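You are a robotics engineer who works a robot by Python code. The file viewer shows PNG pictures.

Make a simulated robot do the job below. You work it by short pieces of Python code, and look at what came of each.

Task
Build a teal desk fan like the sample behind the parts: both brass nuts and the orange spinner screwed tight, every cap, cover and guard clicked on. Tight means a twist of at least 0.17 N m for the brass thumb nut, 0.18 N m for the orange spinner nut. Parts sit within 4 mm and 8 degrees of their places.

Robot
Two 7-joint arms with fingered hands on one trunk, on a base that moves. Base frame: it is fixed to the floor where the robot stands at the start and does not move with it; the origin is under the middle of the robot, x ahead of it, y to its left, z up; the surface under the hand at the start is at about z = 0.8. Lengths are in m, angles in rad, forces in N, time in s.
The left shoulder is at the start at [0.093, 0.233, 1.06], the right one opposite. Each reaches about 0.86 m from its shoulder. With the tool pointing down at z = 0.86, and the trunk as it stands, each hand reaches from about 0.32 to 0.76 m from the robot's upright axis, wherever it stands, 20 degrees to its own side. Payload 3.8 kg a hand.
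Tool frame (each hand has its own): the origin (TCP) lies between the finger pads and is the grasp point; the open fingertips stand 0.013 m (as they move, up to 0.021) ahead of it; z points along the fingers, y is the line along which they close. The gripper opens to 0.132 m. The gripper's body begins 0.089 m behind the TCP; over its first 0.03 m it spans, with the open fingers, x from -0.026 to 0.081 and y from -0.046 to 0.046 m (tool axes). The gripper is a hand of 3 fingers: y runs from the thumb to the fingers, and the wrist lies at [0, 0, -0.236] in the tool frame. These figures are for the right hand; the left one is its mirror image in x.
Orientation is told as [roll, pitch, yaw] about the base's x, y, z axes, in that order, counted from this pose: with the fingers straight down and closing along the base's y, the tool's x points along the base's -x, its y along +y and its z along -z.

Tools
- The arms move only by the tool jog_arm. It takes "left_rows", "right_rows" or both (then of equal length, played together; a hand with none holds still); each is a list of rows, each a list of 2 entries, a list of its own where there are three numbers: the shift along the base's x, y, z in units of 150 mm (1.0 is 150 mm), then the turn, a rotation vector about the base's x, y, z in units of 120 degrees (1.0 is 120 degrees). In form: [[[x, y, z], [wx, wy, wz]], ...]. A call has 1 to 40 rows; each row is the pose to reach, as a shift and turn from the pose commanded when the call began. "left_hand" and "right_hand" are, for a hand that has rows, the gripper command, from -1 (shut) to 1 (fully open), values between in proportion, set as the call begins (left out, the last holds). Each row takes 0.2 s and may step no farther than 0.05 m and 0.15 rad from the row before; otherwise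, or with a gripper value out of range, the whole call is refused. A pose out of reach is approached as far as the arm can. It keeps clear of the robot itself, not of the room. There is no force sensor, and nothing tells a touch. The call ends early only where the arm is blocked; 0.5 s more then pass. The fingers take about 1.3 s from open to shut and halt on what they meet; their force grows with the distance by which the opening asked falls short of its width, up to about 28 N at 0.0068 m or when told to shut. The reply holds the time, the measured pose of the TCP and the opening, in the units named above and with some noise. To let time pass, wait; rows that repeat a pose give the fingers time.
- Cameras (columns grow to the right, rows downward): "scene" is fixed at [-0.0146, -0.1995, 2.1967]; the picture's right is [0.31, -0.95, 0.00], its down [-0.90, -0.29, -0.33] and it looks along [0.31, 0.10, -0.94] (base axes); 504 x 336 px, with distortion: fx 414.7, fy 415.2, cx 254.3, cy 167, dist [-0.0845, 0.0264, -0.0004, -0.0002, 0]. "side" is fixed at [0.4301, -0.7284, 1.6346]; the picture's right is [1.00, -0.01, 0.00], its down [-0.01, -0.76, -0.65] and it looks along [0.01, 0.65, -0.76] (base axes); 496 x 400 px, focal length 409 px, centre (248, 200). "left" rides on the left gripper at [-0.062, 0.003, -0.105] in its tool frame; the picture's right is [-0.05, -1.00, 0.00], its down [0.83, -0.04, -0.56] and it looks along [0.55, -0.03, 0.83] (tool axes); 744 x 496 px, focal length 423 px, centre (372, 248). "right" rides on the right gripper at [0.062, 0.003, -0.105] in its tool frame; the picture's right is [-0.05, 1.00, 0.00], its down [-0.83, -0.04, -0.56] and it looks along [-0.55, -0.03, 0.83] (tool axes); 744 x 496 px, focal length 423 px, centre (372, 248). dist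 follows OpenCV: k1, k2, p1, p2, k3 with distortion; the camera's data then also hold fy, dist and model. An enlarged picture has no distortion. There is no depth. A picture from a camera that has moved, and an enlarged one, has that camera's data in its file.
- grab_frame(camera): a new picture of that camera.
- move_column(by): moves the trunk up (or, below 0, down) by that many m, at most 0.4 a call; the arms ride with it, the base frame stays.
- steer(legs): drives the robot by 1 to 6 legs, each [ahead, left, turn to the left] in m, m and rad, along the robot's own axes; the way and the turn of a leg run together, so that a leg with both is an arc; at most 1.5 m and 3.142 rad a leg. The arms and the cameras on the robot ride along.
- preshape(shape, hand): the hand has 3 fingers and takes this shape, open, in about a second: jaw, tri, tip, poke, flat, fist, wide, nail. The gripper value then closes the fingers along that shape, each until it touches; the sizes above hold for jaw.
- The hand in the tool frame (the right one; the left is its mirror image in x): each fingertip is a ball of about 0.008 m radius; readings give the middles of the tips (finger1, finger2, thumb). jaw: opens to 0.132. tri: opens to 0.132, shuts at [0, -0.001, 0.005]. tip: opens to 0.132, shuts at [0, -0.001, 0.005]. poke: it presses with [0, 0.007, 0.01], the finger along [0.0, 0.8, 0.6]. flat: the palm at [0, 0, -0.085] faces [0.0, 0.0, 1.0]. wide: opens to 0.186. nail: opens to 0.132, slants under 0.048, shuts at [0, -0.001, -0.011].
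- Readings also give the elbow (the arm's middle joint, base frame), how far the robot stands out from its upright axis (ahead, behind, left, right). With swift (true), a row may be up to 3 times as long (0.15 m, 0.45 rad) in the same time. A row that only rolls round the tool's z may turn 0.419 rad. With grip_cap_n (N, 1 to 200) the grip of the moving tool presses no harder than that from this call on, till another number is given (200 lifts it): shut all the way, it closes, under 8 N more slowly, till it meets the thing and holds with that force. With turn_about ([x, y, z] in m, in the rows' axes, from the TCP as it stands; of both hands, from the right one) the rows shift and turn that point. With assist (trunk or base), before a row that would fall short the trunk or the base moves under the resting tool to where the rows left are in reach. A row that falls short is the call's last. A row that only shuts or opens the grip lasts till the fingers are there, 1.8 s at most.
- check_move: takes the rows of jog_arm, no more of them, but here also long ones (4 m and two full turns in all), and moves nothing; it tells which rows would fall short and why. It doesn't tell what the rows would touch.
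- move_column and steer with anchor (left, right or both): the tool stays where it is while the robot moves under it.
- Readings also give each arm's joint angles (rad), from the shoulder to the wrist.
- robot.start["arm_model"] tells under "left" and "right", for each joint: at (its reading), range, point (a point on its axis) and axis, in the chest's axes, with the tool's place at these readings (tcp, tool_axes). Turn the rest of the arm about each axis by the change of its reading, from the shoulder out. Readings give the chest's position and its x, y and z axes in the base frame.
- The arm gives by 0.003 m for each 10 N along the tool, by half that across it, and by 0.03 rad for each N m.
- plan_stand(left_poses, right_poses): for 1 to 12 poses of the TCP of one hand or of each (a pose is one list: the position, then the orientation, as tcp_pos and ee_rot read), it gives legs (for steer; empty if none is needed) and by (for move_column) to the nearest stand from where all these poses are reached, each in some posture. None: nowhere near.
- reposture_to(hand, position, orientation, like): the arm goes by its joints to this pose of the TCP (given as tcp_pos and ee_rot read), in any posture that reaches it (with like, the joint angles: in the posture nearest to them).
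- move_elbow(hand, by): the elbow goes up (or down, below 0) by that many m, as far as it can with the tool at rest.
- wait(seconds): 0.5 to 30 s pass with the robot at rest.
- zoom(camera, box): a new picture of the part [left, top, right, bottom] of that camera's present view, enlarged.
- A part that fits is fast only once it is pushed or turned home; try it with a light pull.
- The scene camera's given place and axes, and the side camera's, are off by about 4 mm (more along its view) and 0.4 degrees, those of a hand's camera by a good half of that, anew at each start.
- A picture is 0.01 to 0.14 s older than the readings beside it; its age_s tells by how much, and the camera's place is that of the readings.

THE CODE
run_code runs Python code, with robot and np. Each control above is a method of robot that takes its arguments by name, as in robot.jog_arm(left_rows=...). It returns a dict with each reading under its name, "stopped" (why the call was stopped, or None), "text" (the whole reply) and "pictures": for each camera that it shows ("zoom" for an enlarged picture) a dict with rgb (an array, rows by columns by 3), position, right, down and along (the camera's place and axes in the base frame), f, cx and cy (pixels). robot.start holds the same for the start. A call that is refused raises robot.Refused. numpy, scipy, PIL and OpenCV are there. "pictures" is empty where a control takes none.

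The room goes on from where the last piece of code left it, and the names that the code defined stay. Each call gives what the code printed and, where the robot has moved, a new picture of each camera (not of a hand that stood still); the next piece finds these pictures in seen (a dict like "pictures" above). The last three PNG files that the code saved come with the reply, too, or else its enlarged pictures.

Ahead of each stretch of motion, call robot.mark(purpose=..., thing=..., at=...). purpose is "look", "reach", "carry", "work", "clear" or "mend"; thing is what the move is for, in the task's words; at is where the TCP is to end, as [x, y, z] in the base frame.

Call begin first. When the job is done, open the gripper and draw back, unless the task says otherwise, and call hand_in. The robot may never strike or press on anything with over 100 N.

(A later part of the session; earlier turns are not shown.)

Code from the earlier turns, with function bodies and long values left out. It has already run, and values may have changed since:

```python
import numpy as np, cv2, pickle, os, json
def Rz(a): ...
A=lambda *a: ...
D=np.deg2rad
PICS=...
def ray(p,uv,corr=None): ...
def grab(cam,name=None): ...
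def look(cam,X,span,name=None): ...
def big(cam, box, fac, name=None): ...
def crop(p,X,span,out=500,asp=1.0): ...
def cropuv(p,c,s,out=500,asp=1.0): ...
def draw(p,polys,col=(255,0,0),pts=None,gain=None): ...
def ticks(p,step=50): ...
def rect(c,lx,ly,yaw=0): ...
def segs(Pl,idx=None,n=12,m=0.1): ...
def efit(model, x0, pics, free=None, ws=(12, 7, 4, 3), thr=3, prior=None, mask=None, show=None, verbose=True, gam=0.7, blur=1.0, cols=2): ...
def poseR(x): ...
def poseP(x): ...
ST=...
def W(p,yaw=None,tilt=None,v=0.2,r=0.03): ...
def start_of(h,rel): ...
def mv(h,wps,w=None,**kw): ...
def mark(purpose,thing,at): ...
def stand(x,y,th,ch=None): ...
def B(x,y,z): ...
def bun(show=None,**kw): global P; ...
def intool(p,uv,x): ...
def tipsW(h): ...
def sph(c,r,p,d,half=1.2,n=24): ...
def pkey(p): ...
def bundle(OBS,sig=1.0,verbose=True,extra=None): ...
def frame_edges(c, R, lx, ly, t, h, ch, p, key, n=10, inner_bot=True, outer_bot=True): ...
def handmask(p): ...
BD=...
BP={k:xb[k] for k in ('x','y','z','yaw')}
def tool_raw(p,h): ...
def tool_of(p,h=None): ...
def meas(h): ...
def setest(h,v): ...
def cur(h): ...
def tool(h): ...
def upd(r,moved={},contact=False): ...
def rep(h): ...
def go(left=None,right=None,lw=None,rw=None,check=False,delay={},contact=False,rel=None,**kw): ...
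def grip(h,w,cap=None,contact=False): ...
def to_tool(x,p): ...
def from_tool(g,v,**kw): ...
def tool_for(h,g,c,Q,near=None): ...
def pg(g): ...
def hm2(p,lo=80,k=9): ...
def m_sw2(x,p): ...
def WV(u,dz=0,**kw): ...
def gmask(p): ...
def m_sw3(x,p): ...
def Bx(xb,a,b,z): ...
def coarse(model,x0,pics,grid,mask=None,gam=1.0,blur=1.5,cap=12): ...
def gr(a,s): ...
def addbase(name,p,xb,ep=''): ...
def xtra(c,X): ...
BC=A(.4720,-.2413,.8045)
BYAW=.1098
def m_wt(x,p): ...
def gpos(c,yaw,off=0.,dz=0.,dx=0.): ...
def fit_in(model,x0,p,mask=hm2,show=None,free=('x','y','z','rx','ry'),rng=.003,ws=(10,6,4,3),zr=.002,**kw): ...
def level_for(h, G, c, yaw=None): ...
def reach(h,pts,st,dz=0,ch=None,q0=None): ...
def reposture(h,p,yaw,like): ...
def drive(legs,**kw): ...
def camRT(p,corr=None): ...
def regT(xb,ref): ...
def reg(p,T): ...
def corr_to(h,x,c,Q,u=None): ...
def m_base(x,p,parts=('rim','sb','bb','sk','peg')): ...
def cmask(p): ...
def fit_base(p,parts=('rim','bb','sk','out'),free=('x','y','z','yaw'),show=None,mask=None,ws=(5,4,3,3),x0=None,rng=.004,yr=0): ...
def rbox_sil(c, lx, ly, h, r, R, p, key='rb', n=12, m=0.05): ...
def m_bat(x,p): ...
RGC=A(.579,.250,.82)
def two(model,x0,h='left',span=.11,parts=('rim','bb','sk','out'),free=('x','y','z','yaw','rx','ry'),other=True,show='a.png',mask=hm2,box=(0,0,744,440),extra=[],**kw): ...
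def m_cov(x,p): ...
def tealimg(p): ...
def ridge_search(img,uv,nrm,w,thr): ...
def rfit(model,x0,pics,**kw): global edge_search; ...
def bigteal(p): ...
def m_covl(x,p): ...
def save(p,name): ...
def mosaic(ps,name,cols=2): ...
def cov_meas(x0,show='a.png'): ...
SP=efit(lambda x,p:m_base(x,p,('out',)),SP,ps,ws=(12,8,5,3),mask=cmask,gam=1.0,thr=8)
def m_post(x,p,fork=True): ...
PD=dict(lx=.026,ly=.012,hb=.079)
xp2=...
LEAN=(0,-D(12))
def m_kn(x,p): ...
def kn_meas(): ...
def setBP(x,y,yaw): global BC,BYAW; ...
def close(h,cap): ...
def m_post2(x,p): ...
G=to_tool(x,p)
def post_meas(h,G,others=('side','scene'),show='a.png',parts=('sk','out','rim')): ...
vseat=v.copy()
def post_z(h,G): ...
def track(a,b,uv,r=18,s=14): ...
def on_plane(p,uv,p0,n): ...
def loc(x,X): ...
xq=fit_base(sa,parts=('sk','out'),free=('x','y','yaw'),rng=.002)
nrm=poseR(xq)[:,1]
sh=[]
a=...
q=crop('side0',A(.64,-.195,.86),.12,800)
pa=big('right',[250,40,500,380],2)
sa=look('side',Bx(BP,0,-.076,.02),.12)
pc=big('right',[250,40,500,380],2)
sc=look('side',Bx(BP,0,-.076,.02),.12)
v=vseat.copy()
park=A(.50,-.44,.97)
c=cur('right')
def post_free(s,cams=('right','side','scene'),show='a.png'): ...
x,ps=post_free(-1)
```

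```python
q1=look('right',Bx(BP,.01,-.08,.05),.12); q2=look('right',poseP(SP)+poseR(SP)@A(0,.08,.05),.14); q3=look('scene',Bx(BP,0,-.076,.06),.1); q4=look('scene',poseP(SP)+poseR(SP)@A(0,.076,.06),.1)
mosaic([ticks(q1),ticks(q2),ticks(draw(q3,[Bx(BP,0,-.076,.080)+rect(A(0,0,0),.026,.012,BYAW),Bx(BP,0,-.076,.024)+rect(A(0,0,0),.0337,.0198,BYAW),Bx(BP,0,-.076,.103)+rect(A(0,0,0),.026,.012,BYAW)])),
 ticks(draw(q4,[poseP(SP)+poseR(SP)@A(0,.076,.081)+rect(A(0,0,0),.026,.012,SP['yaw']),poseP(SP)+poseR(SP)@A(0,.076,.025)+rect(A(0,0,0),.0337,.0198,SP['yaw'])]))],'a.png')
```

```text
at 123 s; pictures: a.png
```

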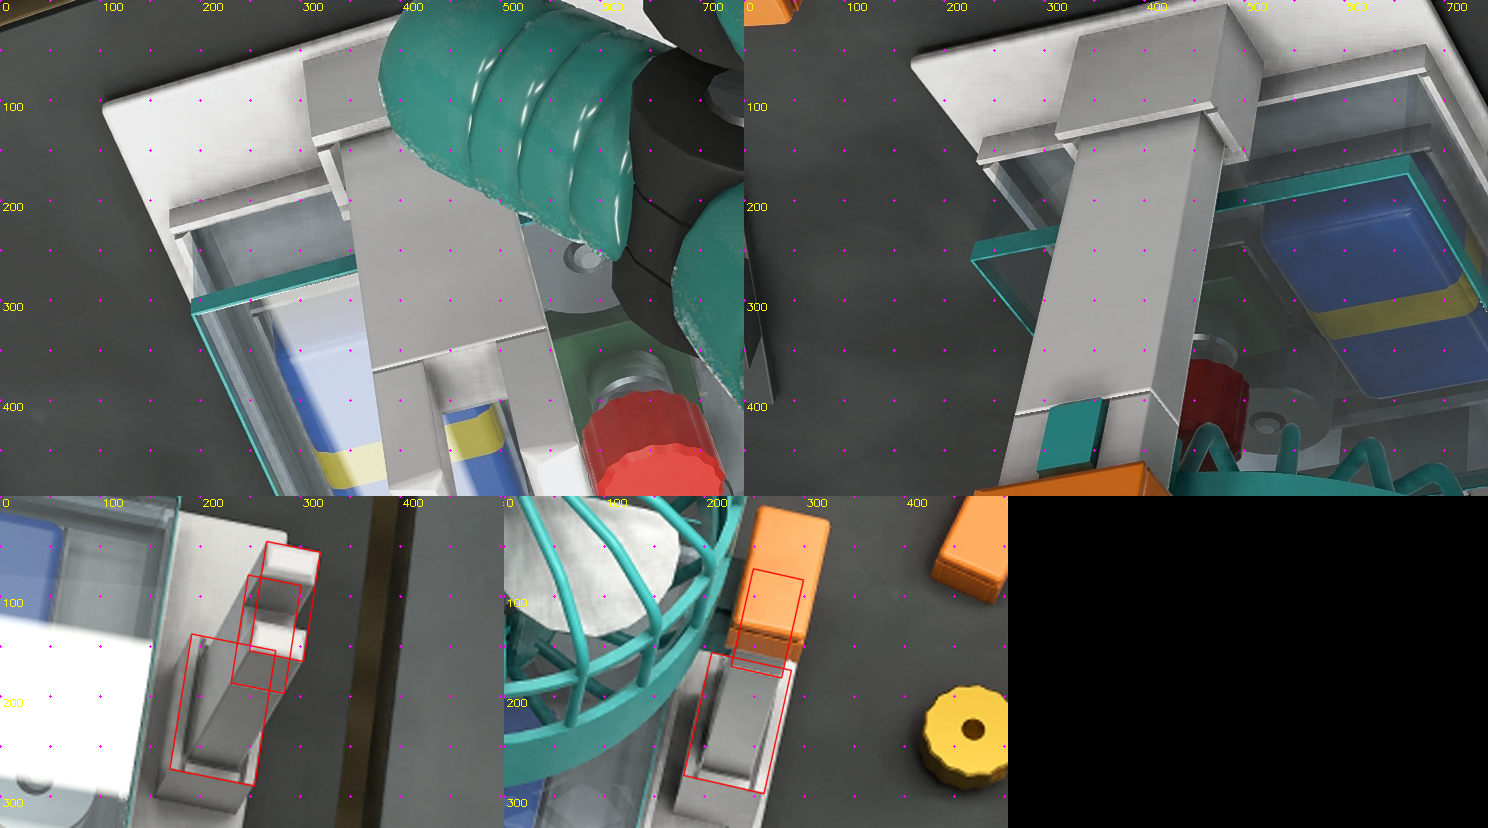

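```python
print('PD',PD,'\nBP',BP,'\nSP',SP,'\nBD',BD,'\nxp2',xp2,'\nLEAN',LEAN,'\nG',G)
print(list(PICS))
print(cur('left'),cur('right'))
mosaic([grab('left'),grab('right'),grab('scene'),grab('side')],'a.png')
```

```text
PD {'lx': 0.026, 'ly': 0.012, 'hb': 0.079, 'ht': np.float64(0.10181915157442765)} 
BP {'x': 0.4737, 'y': -0.2409, 'z': 0.8045, 'yaw': 0.11} 
SP {'x': np.float64(0.6357777336833457), 'y': np.float64(-0.11827323273980811), 'z': np.float64(0.803498005063745), 'yaw': np.float64(3.2165841115527627)} 
BD {'rx_': np.float64(0.1029735209969606), 'ry_': np.float64(0.12294954450046794), 'rt': np.float64(0.003033663578589061), 'h': np.float64(0.0059554803912914775), 'rch': np.float64(0.0016224697881884577), 'sx': np.float64(-0.02303353383818753), 'slx': np.float64(0.03073919493072001), 'sly': np.float64(0.03476231622558015), 't': np.float64(0.002030923755856781), 'ch': np.float64(0.000982906661026347), 'bx': np.float64(0.021839390434724455), 'blx': np.float64(0.04292213145835838), 'bly': np.float64(0.07288098244741952), 'ky': np.float64(0.07596477594571019), 'klx': np.float64(0.03373661748513344), 'kly': np.float64(0.01976852474321017), 'kt': np.float64(0.003639786145444571), 'kh': np.float64(0.023971177301356825), 'kch': np.float64(0.0015010460612870787), 'px': np.float64(-0.023096177330275768), 'py': np.float64(0.03697389983009272), 'ph': np.float64(0.017999731768856476), 'pr': np.float64(0.0029308633809155267), 'oz': np.float64(-0.0004554079804505799), 'olx': np.float64(0.11148463061429044), 'oly': np.float64(0.1756885748797123)} 
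xp2 {'x': np.float64(0.8348351921616377), 'y': np.float64(0.04120286433084398), 'z': np.float64(0.800514052108232), 'yaw': np.float64(-0.0017896111168532274), 'lx': 0.026, 'ly': 0.012} 
LEAN (0, np.float64(-0.20943951023931956)) 
G (array([-0.0007, -0.0031,  0.0713]), array([[-1.    , -0.0014,  0.0096],
       [-0.0007,  0.9979,  0.0654],
       [-0.0097,  0.0654, -0.9978]]))
['side0', 'scene0', 'right0', 'left0', 'siderobot', 'leftrobot', 'right1', 'right2', 'right3', 'right4', 'right0b', 'right1b', 'right2b', 'side0b', 'scene0b', 'right5', 'right5b', 'left1', 'right6s', 'right6b', 'left1b', 'scene1', 'left2', 'left3b', 'left4', 'scene_rg', 'left_rg', 'left5', 'left_rg2', 'left6', 'right7', 'right8']
[ 0.831   0.0408  0.9581  3.1406  0.0018 -0.2101] [ 0.4992 -0.4402  0.9694  1.3933  0.0015  0.0014]
at 123 s; pictures: a.png
```

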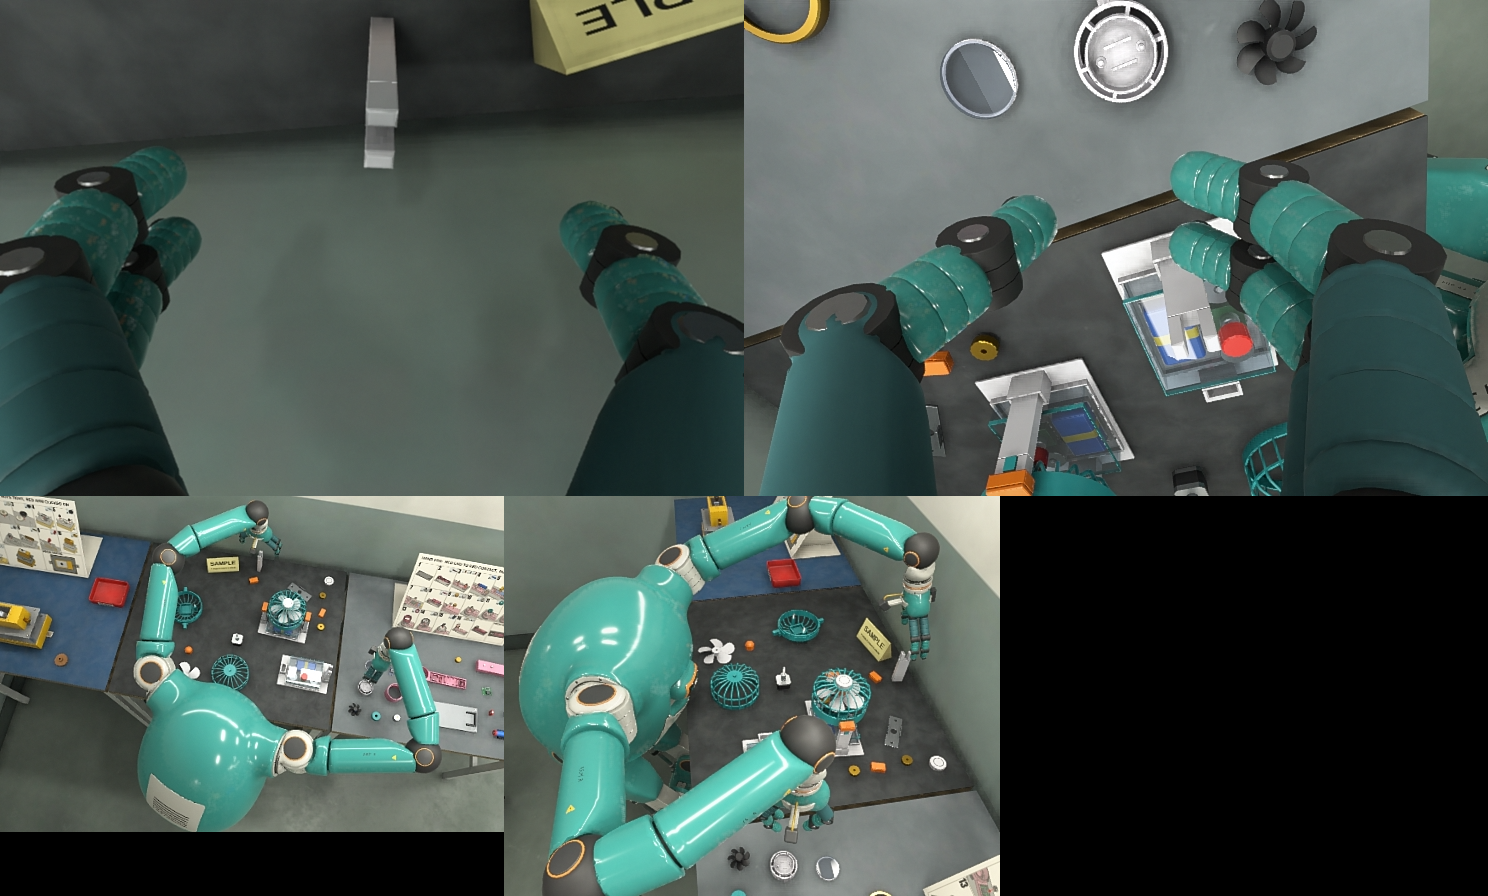

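```python
p=look('left',A(.8348,.0412,.85),.16)
x=efit(m_post2,dict(x=xp2['x'],y=xp2['y'],z=xp2['z'],yaw=xp2['yaw'],ht=.103,hb=.080),[p],free=['x','y','yaw'],show='a.png',ws=(8,5,3),prior=dict(yaw=.02))
print(ST['r']['left_joint angles'],ST['r']['text'][:1500])
```

```text
{'x': 0.83611, 'y': 0.04155, 'z': 0.80051, 'yaw': 0.00529, 'ht': 0.103, 'hb': 0.08} med res 0.40 px, inl 0.95 n 84 sd [ 0.05  0.19 14.65]
[2.409, 0.977, -1.763, 1.119, -1.272, 1.421, 2.375] t: 122.9
left_tcp_pos: [0.8312, 0.04, 0.9577]
left_ee_rot: [-0.003, 0.21, 3.139]
left_width: 0.1123
left_shape: jaw
left_fingertips: [[-0.0122, 0.0638, 0.0046], [0.0116, 0.0644, 0.0049], [0.0004, -0.0649, 0.0052]]
left_joint angles: [2.409, 0.977, -1.763, 1.119, -1.272, 1.421, 2.375]
left_elbow: [0.5539, 0.2312, 1.1775]
right_tcp_pos: [0.4981, -0.4401, 0.9683]
right_ee_rot: [0.003, -0.001, 1.391]
right_width: 0.0328
right_shape: jaw
right_fingertips: [[0.0113, 0.0251, 0.006], [-0.0122, 0.0245, 0.0064], [0.0001, -0.026, 0.0039]]
right_joint angles: [2.128, 1.669, -1.244, 1.932, 1.927, -1.744, -2.374]
right_elbow: [0.2436, -0.5803, 1.1408]
right joints allow a turn about the tool's z of: [5.411, -0.524]
trunk travel left (down, up): [-0.345, 0.137]
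robot x, y, heading: [0.1184, -0.0285, -0.206]
stands out: [0.718, 0.28, 0.424, 0.585]
chest position: [0.1668, -0.0393, 1.0446]
chest axes: [[0.8536, -0.1749, -0.4907], [0.2008, 0.9796, 0.0], [0.4807, -0.0985, 0.8713]]
at 123 s; pictures: a.png
```

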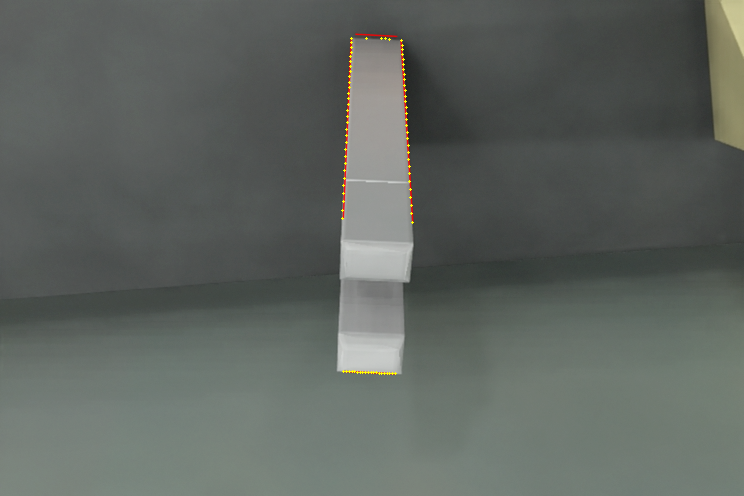

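```python
p2=A(.835,.0418,.873); L10=(0,D(-10.5))
mark('reach','second post',p2)
mv('left',[W(p2+A(0,0,.035),np.pi,L10,v=.12,r=.02),W(p2,np.pi,L10,v=.06)],.034)
p=grab('left'); x0=dict(x); save(draw(p,m_post2(x0,p)),'a.png')
```

```text
t 124.8 left p [0.8351 0.0419 0.873 ] yaw 179.97 tilt [ -0.12 -10.52] | meas-cmd mm [0.2 0.3 0. ] deg [-0.07 -0.28 -0.05] | w 0.0338 tips [[-0.0119, 0.0216, 0.005], [0.0119, 0.0228, 0.0047], [0.0001, -0.0272, 0.0036]] q [2.271, 0.963, -1.775, 1.152, -1.309, 1.288, 2.402]
at 125 s; pictures: scene, left, side, a.png
```

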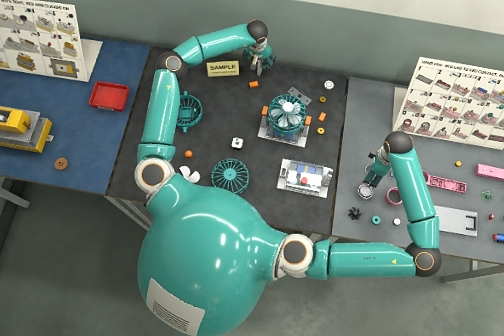

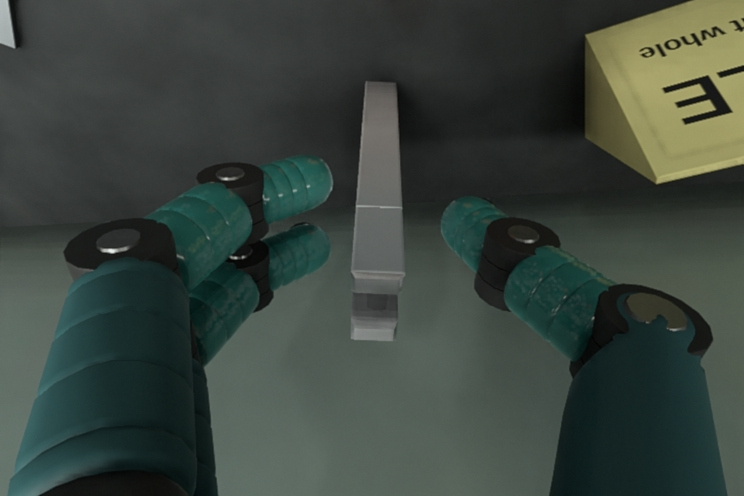

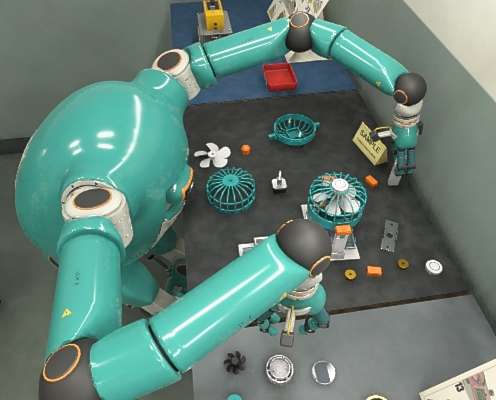

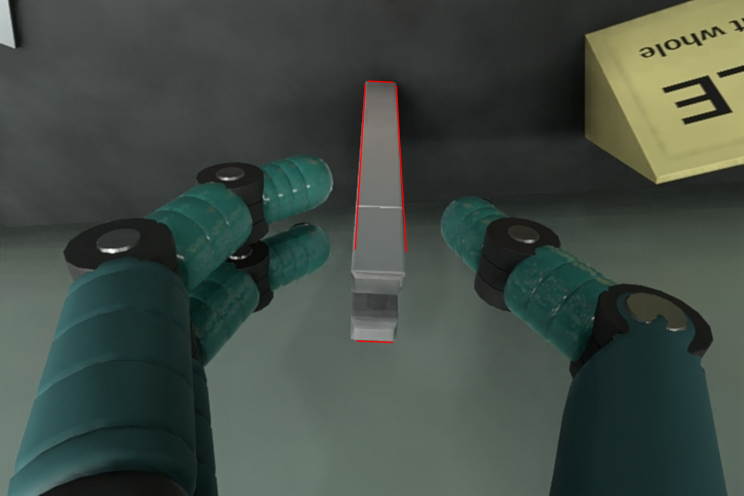

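```python
close('left',25)
p=big('left',[250,40,500,380],2)
x1=efit(m_post2,dict(x0,rx=0,ry=0),[p],free=['x','y','yaw','rx'],show='a.png',ws=(14,8,5,3),prior=dict(yaw=.02),mask=hm2)
G=to_tool(x1,p); pg(G)
```

```text
t 126.5 left p [0.8351 0.0419 0.873 ] yaw 179.97 tilt [ -0.12 -10.52] | meas-cmd mm [0.1 0.3 0.1] deg [-0.04 -0.16 -0.02] | w 0.0092 tips [[-0.012, 0.0099, 0.0054], [0.0124, 0.0101, 0.0053], [-0.0004, -0.0125, 0.0033]] q [2.272, 0.965, -1.775, 1.152, -1.309, 1.288, 2.4]
{'x': 0.83626, 'y': 0.04571, 'z': 0.80051, 'yaw': 0.00227, 'ht': 0.103, 'hb': 0.08, 'rx': 0.03163, 'ry': 0.0} med res 0.63 px, inl 1.00 n 76 sd [ 0.07  0.25 14.76  2.99]
in hand mm [-12.06  -3.94  71.48] axis tilt deg [10.46  1.92] x-axis [ 0.9832 -0.003   0.1825]
at 126 s; pictures: scene, left, side, a.png
```

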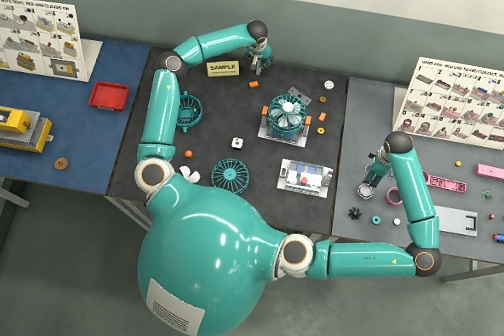

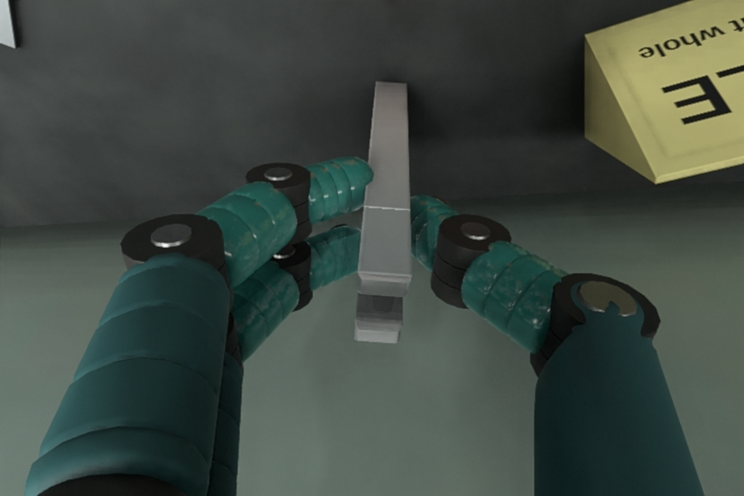

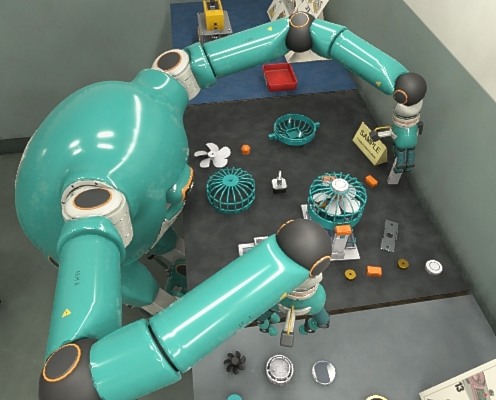

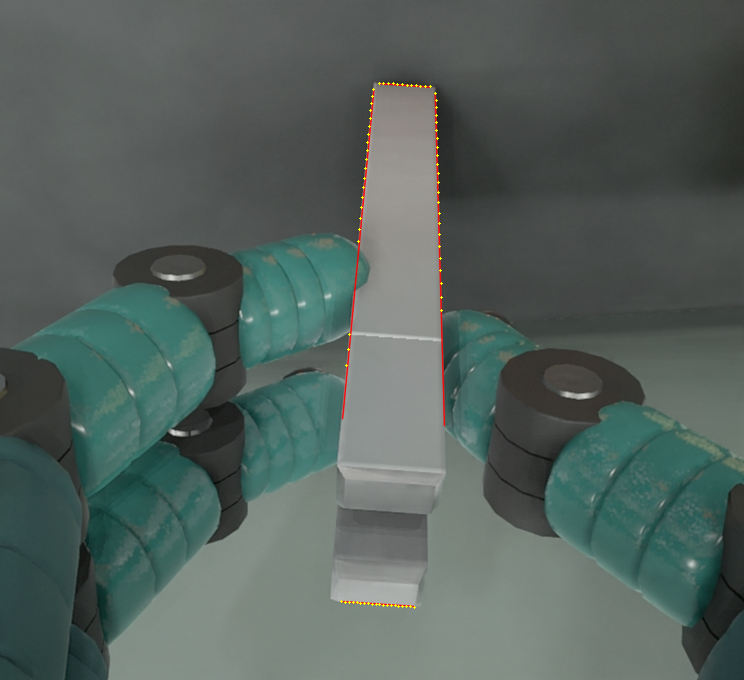

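```python
u=cur('left'); seat=Bx(BP,0,.076,0)
vs=tool_for('left',G,seat,Rz(BYAW+np.pi),near=0.1); print(vs,np.degrees(vs[3:]))
hov=vs.copy(); hov[2]+=.024+.012
wps=[W(u[:3]+A(-.004,0,.06),u[3],u[4:],v=.12,r=.03),W(A(.72,.05,.975),D(140),(0,D(-5)),v=.25,r=.05),W(A(.50,.0,.975),D(35),(0,D(6)),v=.25,r=.06),WV(hov,.045,v=.2,r=.03),WV(hov,v=.08)]
pa=mv('left',wps,check=True)
```

```text
[ 0.4664 -0.1637  0.8771  0.1101  0.0134  0.1862] [ 6.3083  0.7676 10.6657]
30 rows: every row is in reach
left fingertips at the last pose, as now bent (base frame): [[0.476, -0.152, 0.906], [0.452, -0.155, 0.911], [0.467, -0.176, 0.91]]
at 126 s; pictures: scene, side
```

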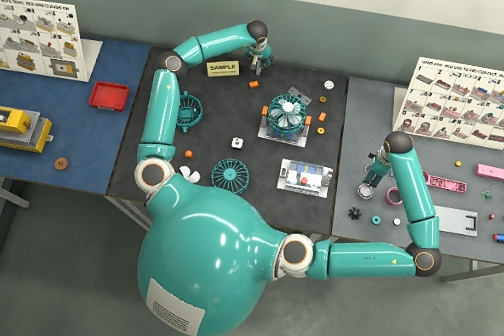

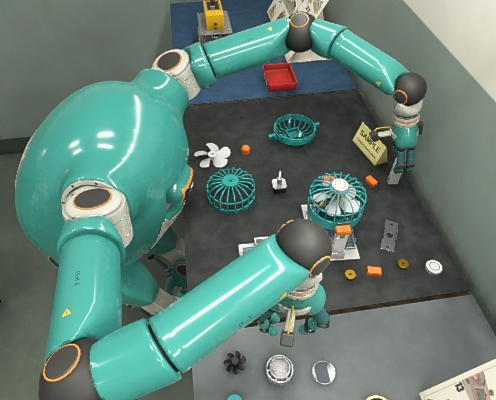

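```python
mark('carry','second post',vs)
mv('left',wps)
sh=[]; pb=big('left',[0,0,744,440],1.5); xb=fit_base(pb,show=sh,parts=('sk','out','rim'),yr=.008)
p=big('left',[250,40,500,380],2); x0=from_tool(G,cur('left'),ht=.103,hb=.080)
x=efit(m_post2,x0,[p],free=['x','y','z','yaw','rx','ry'],show=sh,gam=1,ws=(10,6,4,3),prior=dict(yaw=.01,z=.0003,ry=.003),mask=hm2)
print('foot in base',loc(xb,poseP(x)),np.degrees([x['rx'],x['ry'],x['yaw']-xb['yaw']]))
mosaic(sh,'a.png')
```

```text
t 132.9 left p [ 0.4674 -0.164   0.9139] yaw 6.37 tilt [ 0.73 10.76] | meas-cmd mm [ 1.6 -0.5  1.5] deg [ 0.11 -0.07  0.15] | w 0.0092 tips [[-0.012, 0.0099, 0.0054], [0.0124, 0.0101, 0.0053], [-0.0004, -0.0125, 0.0033]] q [2.335, 0.637, -1.379, 1.772, -1.089, 1.487, 0.37]
{'x': 0.47279, 'y': -0.24025, 'z': 0.80458, 'yaw': 0.1107} med res 0.31 px, inl 0.92 n 171 sd [0.08 0.08 0.12 0.88]
  base - BP mm [-0.91  0.65  0.08  0.7 ]
{'x': 0.46763, 'y': -0.1654, 'z': 0.84459, 'yaw': -3.03389, 'rx': -0.004, 'ry': 0.03912, 'ht': 0.103, 'hb': 0.08} med res 0.33 px, inl 0.89 n 74 sd [0.19 0.18 0.54 9.78 1.61 7.24]
foot in base [ 3.143  74.9707 40.0088] [  -0.2293    2.2417 -180.1718]
scaled a.png 0.968
at 133 s; pictures: scene, left, side, a.png
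```

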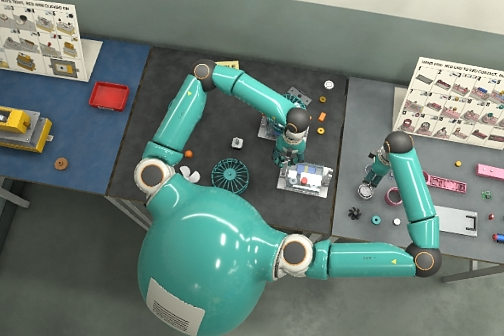

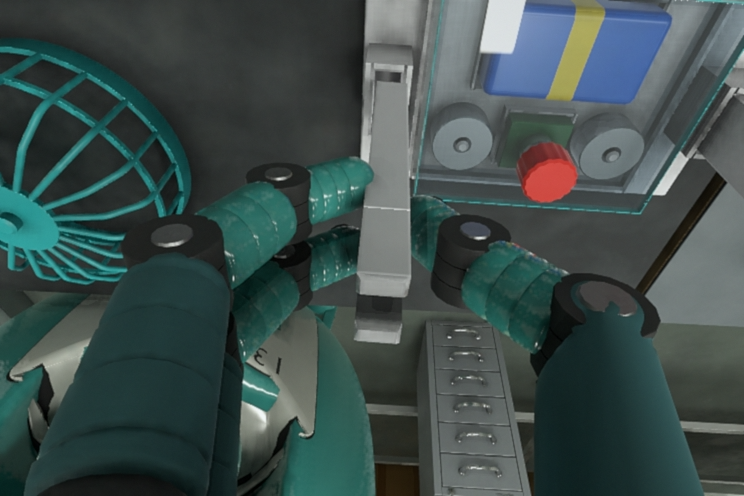

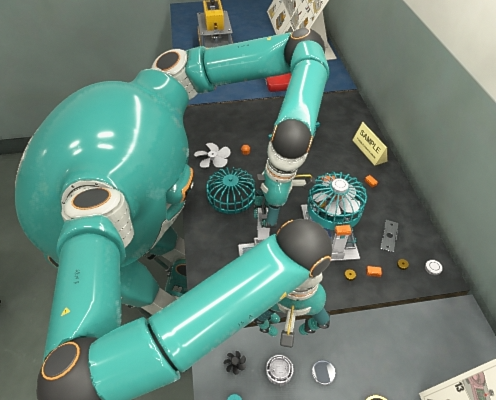

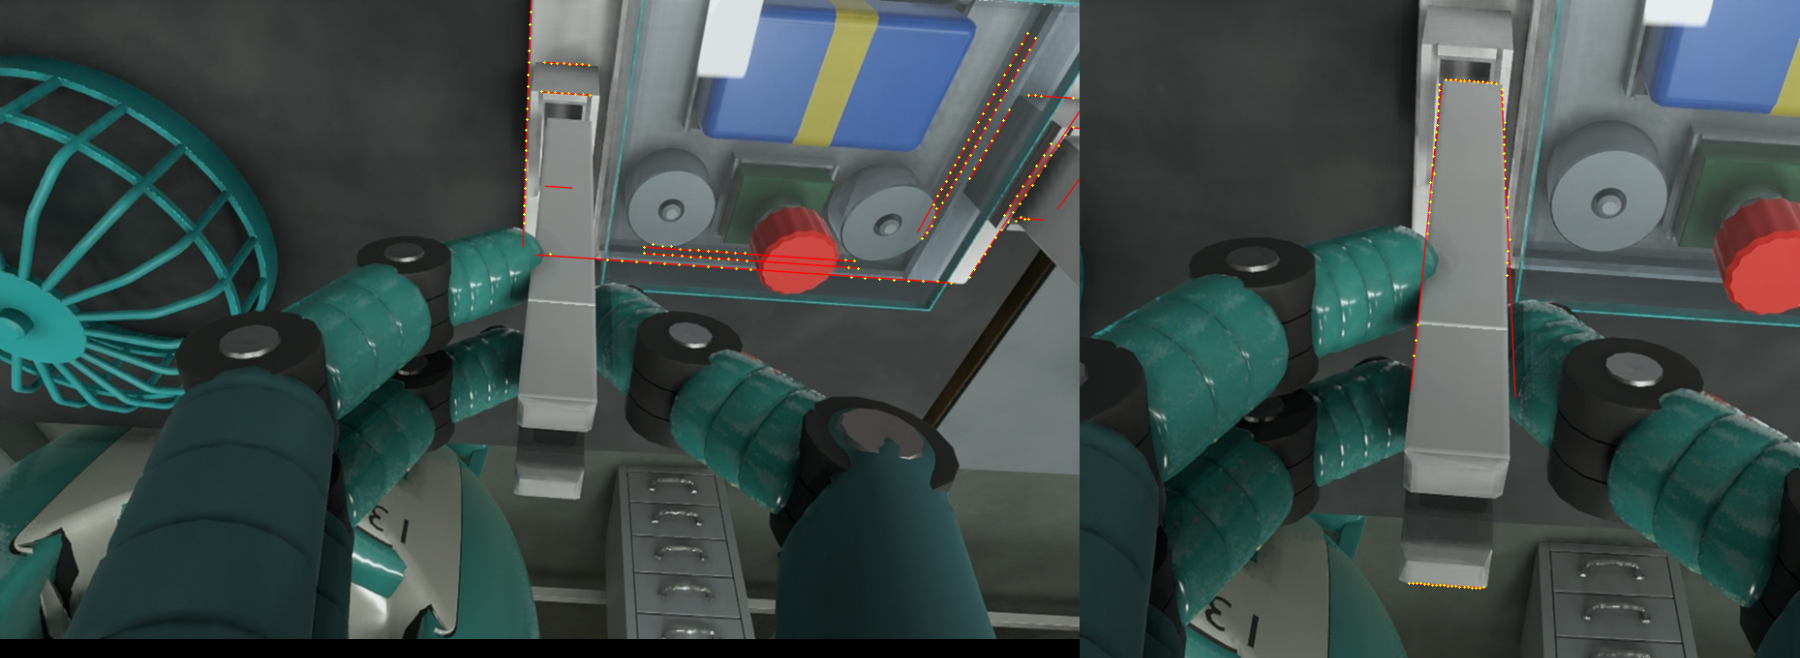

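```python
print('foot in base (G)',loc(xb,poseP(x0)),np.degrees([x0['rx'],x0['ry'],x0['yaw']-xb['yaw']]))
xr=dict(x0); T=regT(xb,BP); c=T[0]@poseP(x0)+T[1]; xr.update(x=c[0],y=c[1],z=c[2])
out=[]
for cam in ('side','scene','right'):
    q=look(cam,poseP(xr)+A(0,0,.02),.17); out.append(draw(q,m_post2(xr,q)+m_base(BP,q,('sk',))))
mosaic(out,'a.png')
```

```text
foot in base (G) [ 1.7042 74.8472 36.796 ] [  -0.0297    0.0894 -179.9736]
at 133 s; pictures: a.png
```

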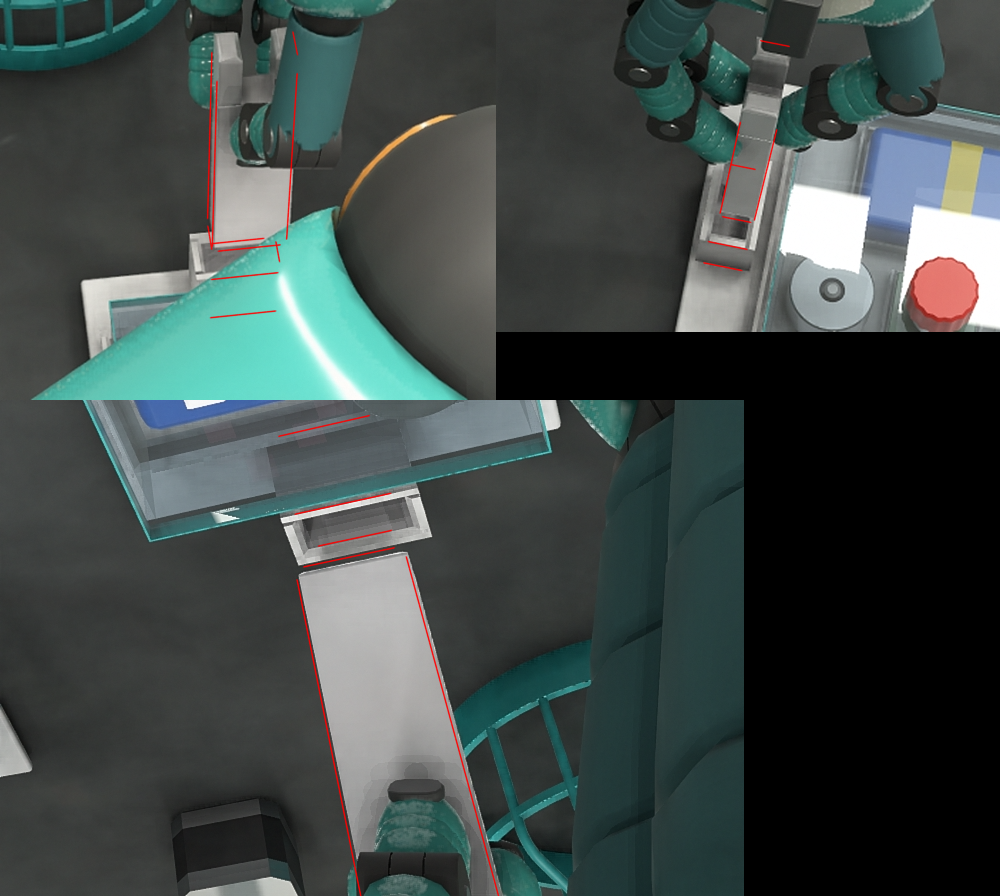

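```python
q=look('right',Bx(BP,0,.076,.03),.08)
def m_sk(x,p):
    R=poseR(x); c=poseP(x); return segs(c+rect(A(0,.076,.024),BD['klx'],BD['kly'])@R.T,idx=[1,2,3],n=20,m=.1)
sh=[]
xk=efit(m_sk,dict(BP),[q],free=['x','y'],show=sh,ws=(14,8,4),gam=1)
def m_foot(x,p):
    R=poseR(x); c=poseP(x); M=m_post(x,p); return [Q for Q in M]
xf=efit(m_foot,dict(xr),[q],free=['x','y'],show=sh,ws=(10,6,4),gam=1)
print(loc(xk,poseP(xf)))
mosaic(sh,'a.png')
```

```text
{'x': 0.47231, 'y': -0.24093, 'z': 0.8045, 'yaw': 0.11} med res 0.37 px, inl 1.00 n 60 sd [0.03 0.05]
{'x': 0.46664, 'y': -0.16736, 'z': 0.8413, 'yaw': -3.03043, 'rx': -0.00052, 'ry': 0.00156, 'ht': 0.103, 'hb': 0.08} med res 0.40 px, inl 0.93 n 28 sd [0.04 0.07]
[ 2.4459 73.7464 36.796 ]
at 133 s; pictures: a.png
```

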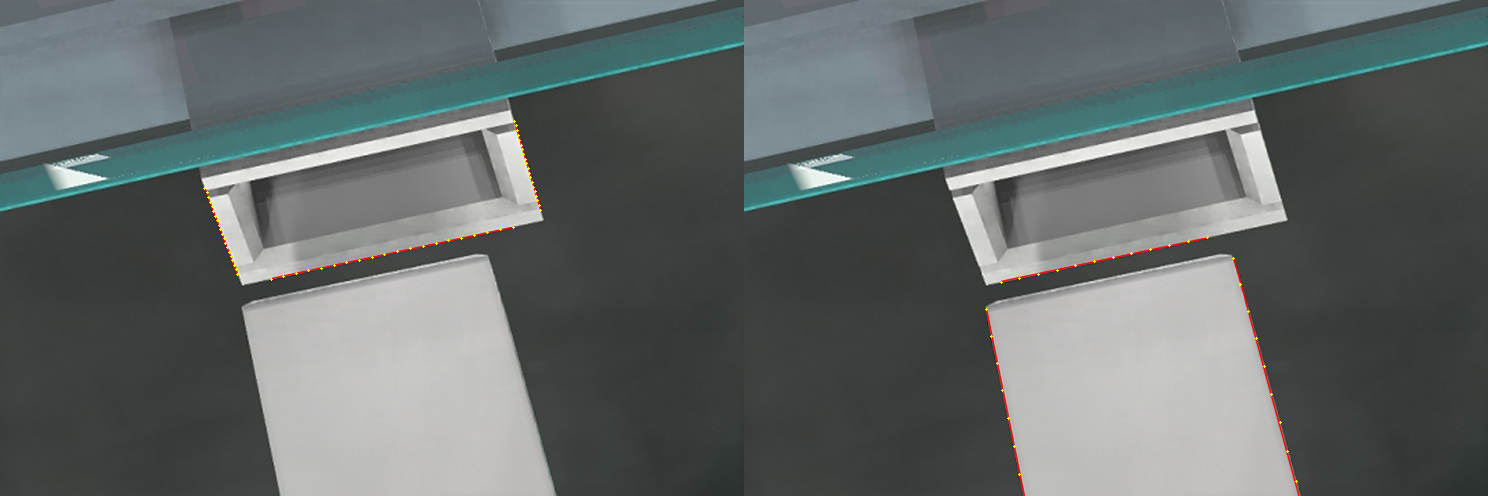

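```python
u=cur('left'); d=Rz(BYAW)@A(-.0022,.0011,0); t1=u.copy(); t1[:3]+=d
t2=t1.copy(); t2[2]-=.0368-.018
mv('left',[WV(t1,-.007,v=.03,r=.003),WV(t2,v=.02)])
mosaic([look('right',Bx(BP,0,.076,.03),.1),big('left',[250,0,500,200],2.5)],'a.png')
```

```text
t 134.2 left p [ 0.4651 -0.1629  0.895 ] yaw 6.43 tilt [ 0.71 10.77] | meas-cmd mm [ 0.1  0.9 -0.7] deg [ 0.22 -0.08  0.05] | w 0.0092 tips [[-0.012, 0.0099, 0.0054], [0.0124, 0.0101, 0.0053], [-0.0004, -0.0125, 0.0033]] q [2.306, 0.632, -1.398, 1.801, -1.126, 1.454, 0.387]
at 134 s; pictures: scene, left, side, a.png
```

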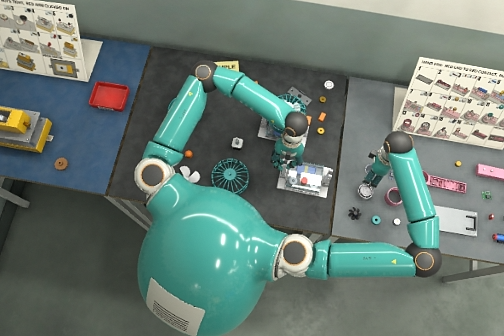

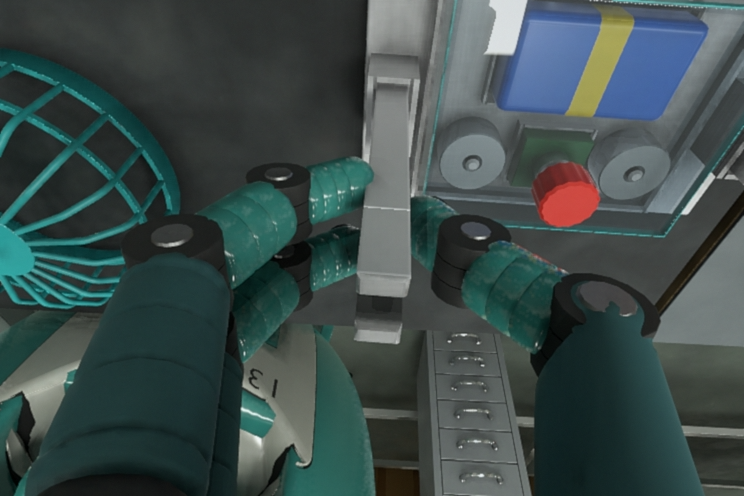

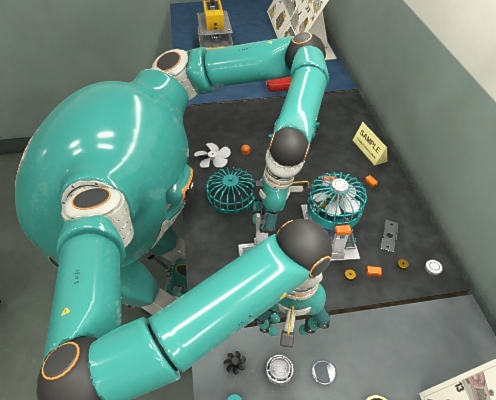

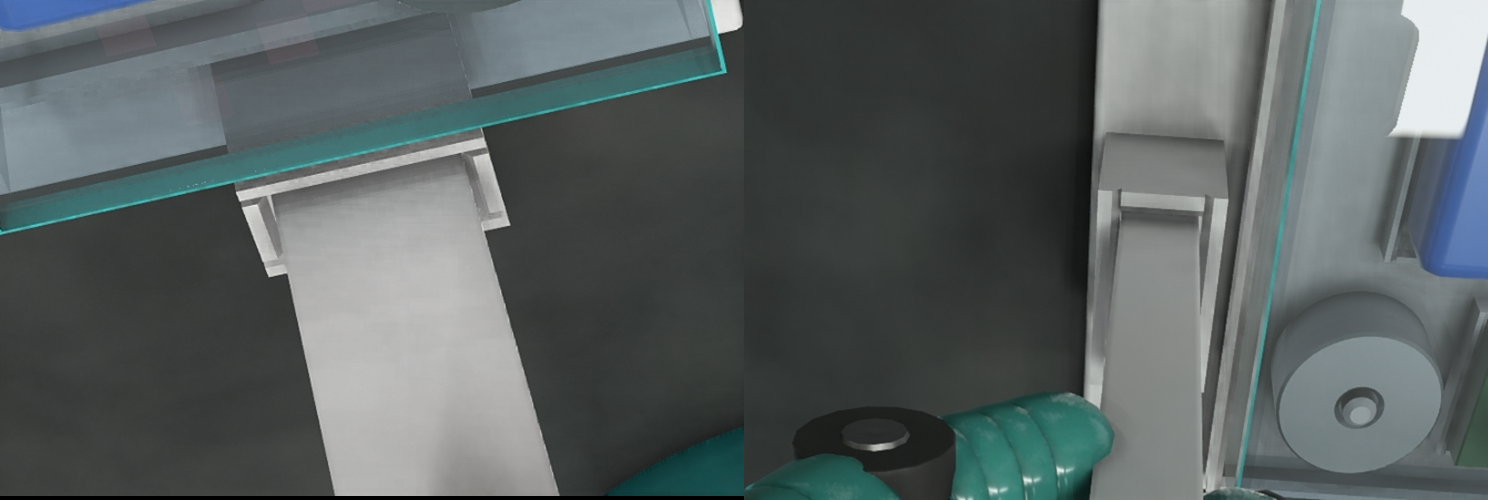

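```python
u=ST['cmd']['left'].copy(); vseat=u.copy(); vseat[2]-=.018
mark('work','second post',vseat)
mv('left',[WV(vseat,v=.03,r=.001),WV(vseat,-.006,v=.02)],contact='left')
q=look('right',Bx(BP,0,.076,.05),.14); xs=dict(x=xk['x']-.076*np.sin(BYAW),y=xk['y']+.076*np.cos(BYAW),z=BP['z'],yaw=BYAW,ht=.103,hb=.080,seam=1)
q2=look('scene',Bx(BP,0,.076,.05),.14)
mosaic([draw(q,m_post2(xs,q)),draw(q2,m_post2(xs,q2))],'a.png'); print(cur('left')-vseat)
```

```text
t 135.6 left p [ 0.4646 -0.1631  0.8761] yaw 6.48 tilt [ 0.39 10.61] | meas-cmd mm [-0.5 -0.1  5.2] deg [ 0.05 -0.31 -0.16] | w 0.009 tips [[-0.0124, 0.0089, 0.0048], [0.0119, 0.0098, 0.0037], [-0.0004, -0.0125, 0.0033]] q [2.276, 0.627, -1.417, 1.815, -1.164, 1.424, 0.391]
[-0.0005 -0.0001 -0.0008  0.0009 -0.0055 -0.0028]
at 136 s; pictures: scene, left, side, a.png
```

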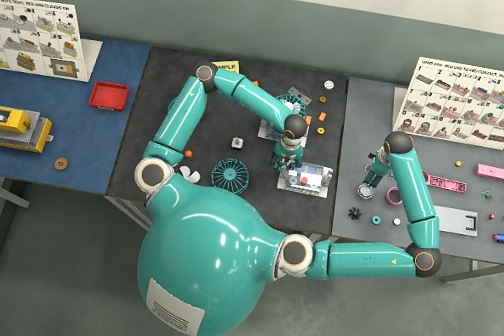

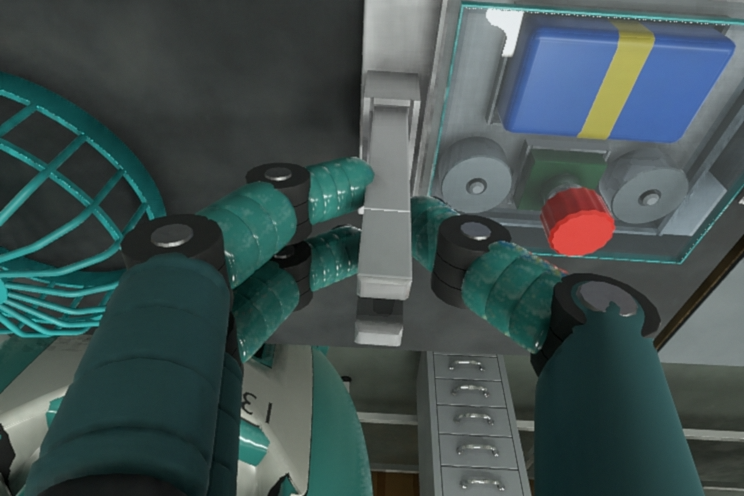

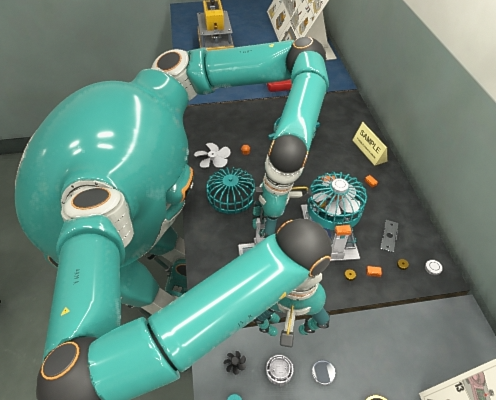

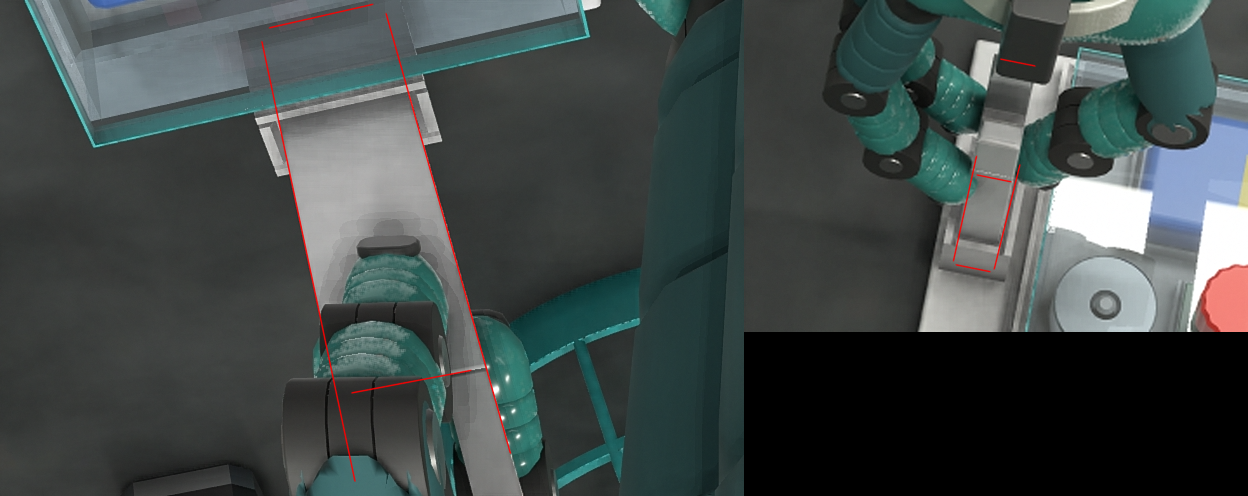

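```python
c=A(.579,.249,.82)
mosaic([crop('left_rg',c,.21,850,.8),crop('left_rg2',c,.21,850,.8),crop('scene_rg',c,.21,850,.8),crop('side0',c,.21,850,.8)],'a.png')
print(RGC)
```

```text
[0.579 0.25  0.82 ]
at 136 s; pictures: a.png
```

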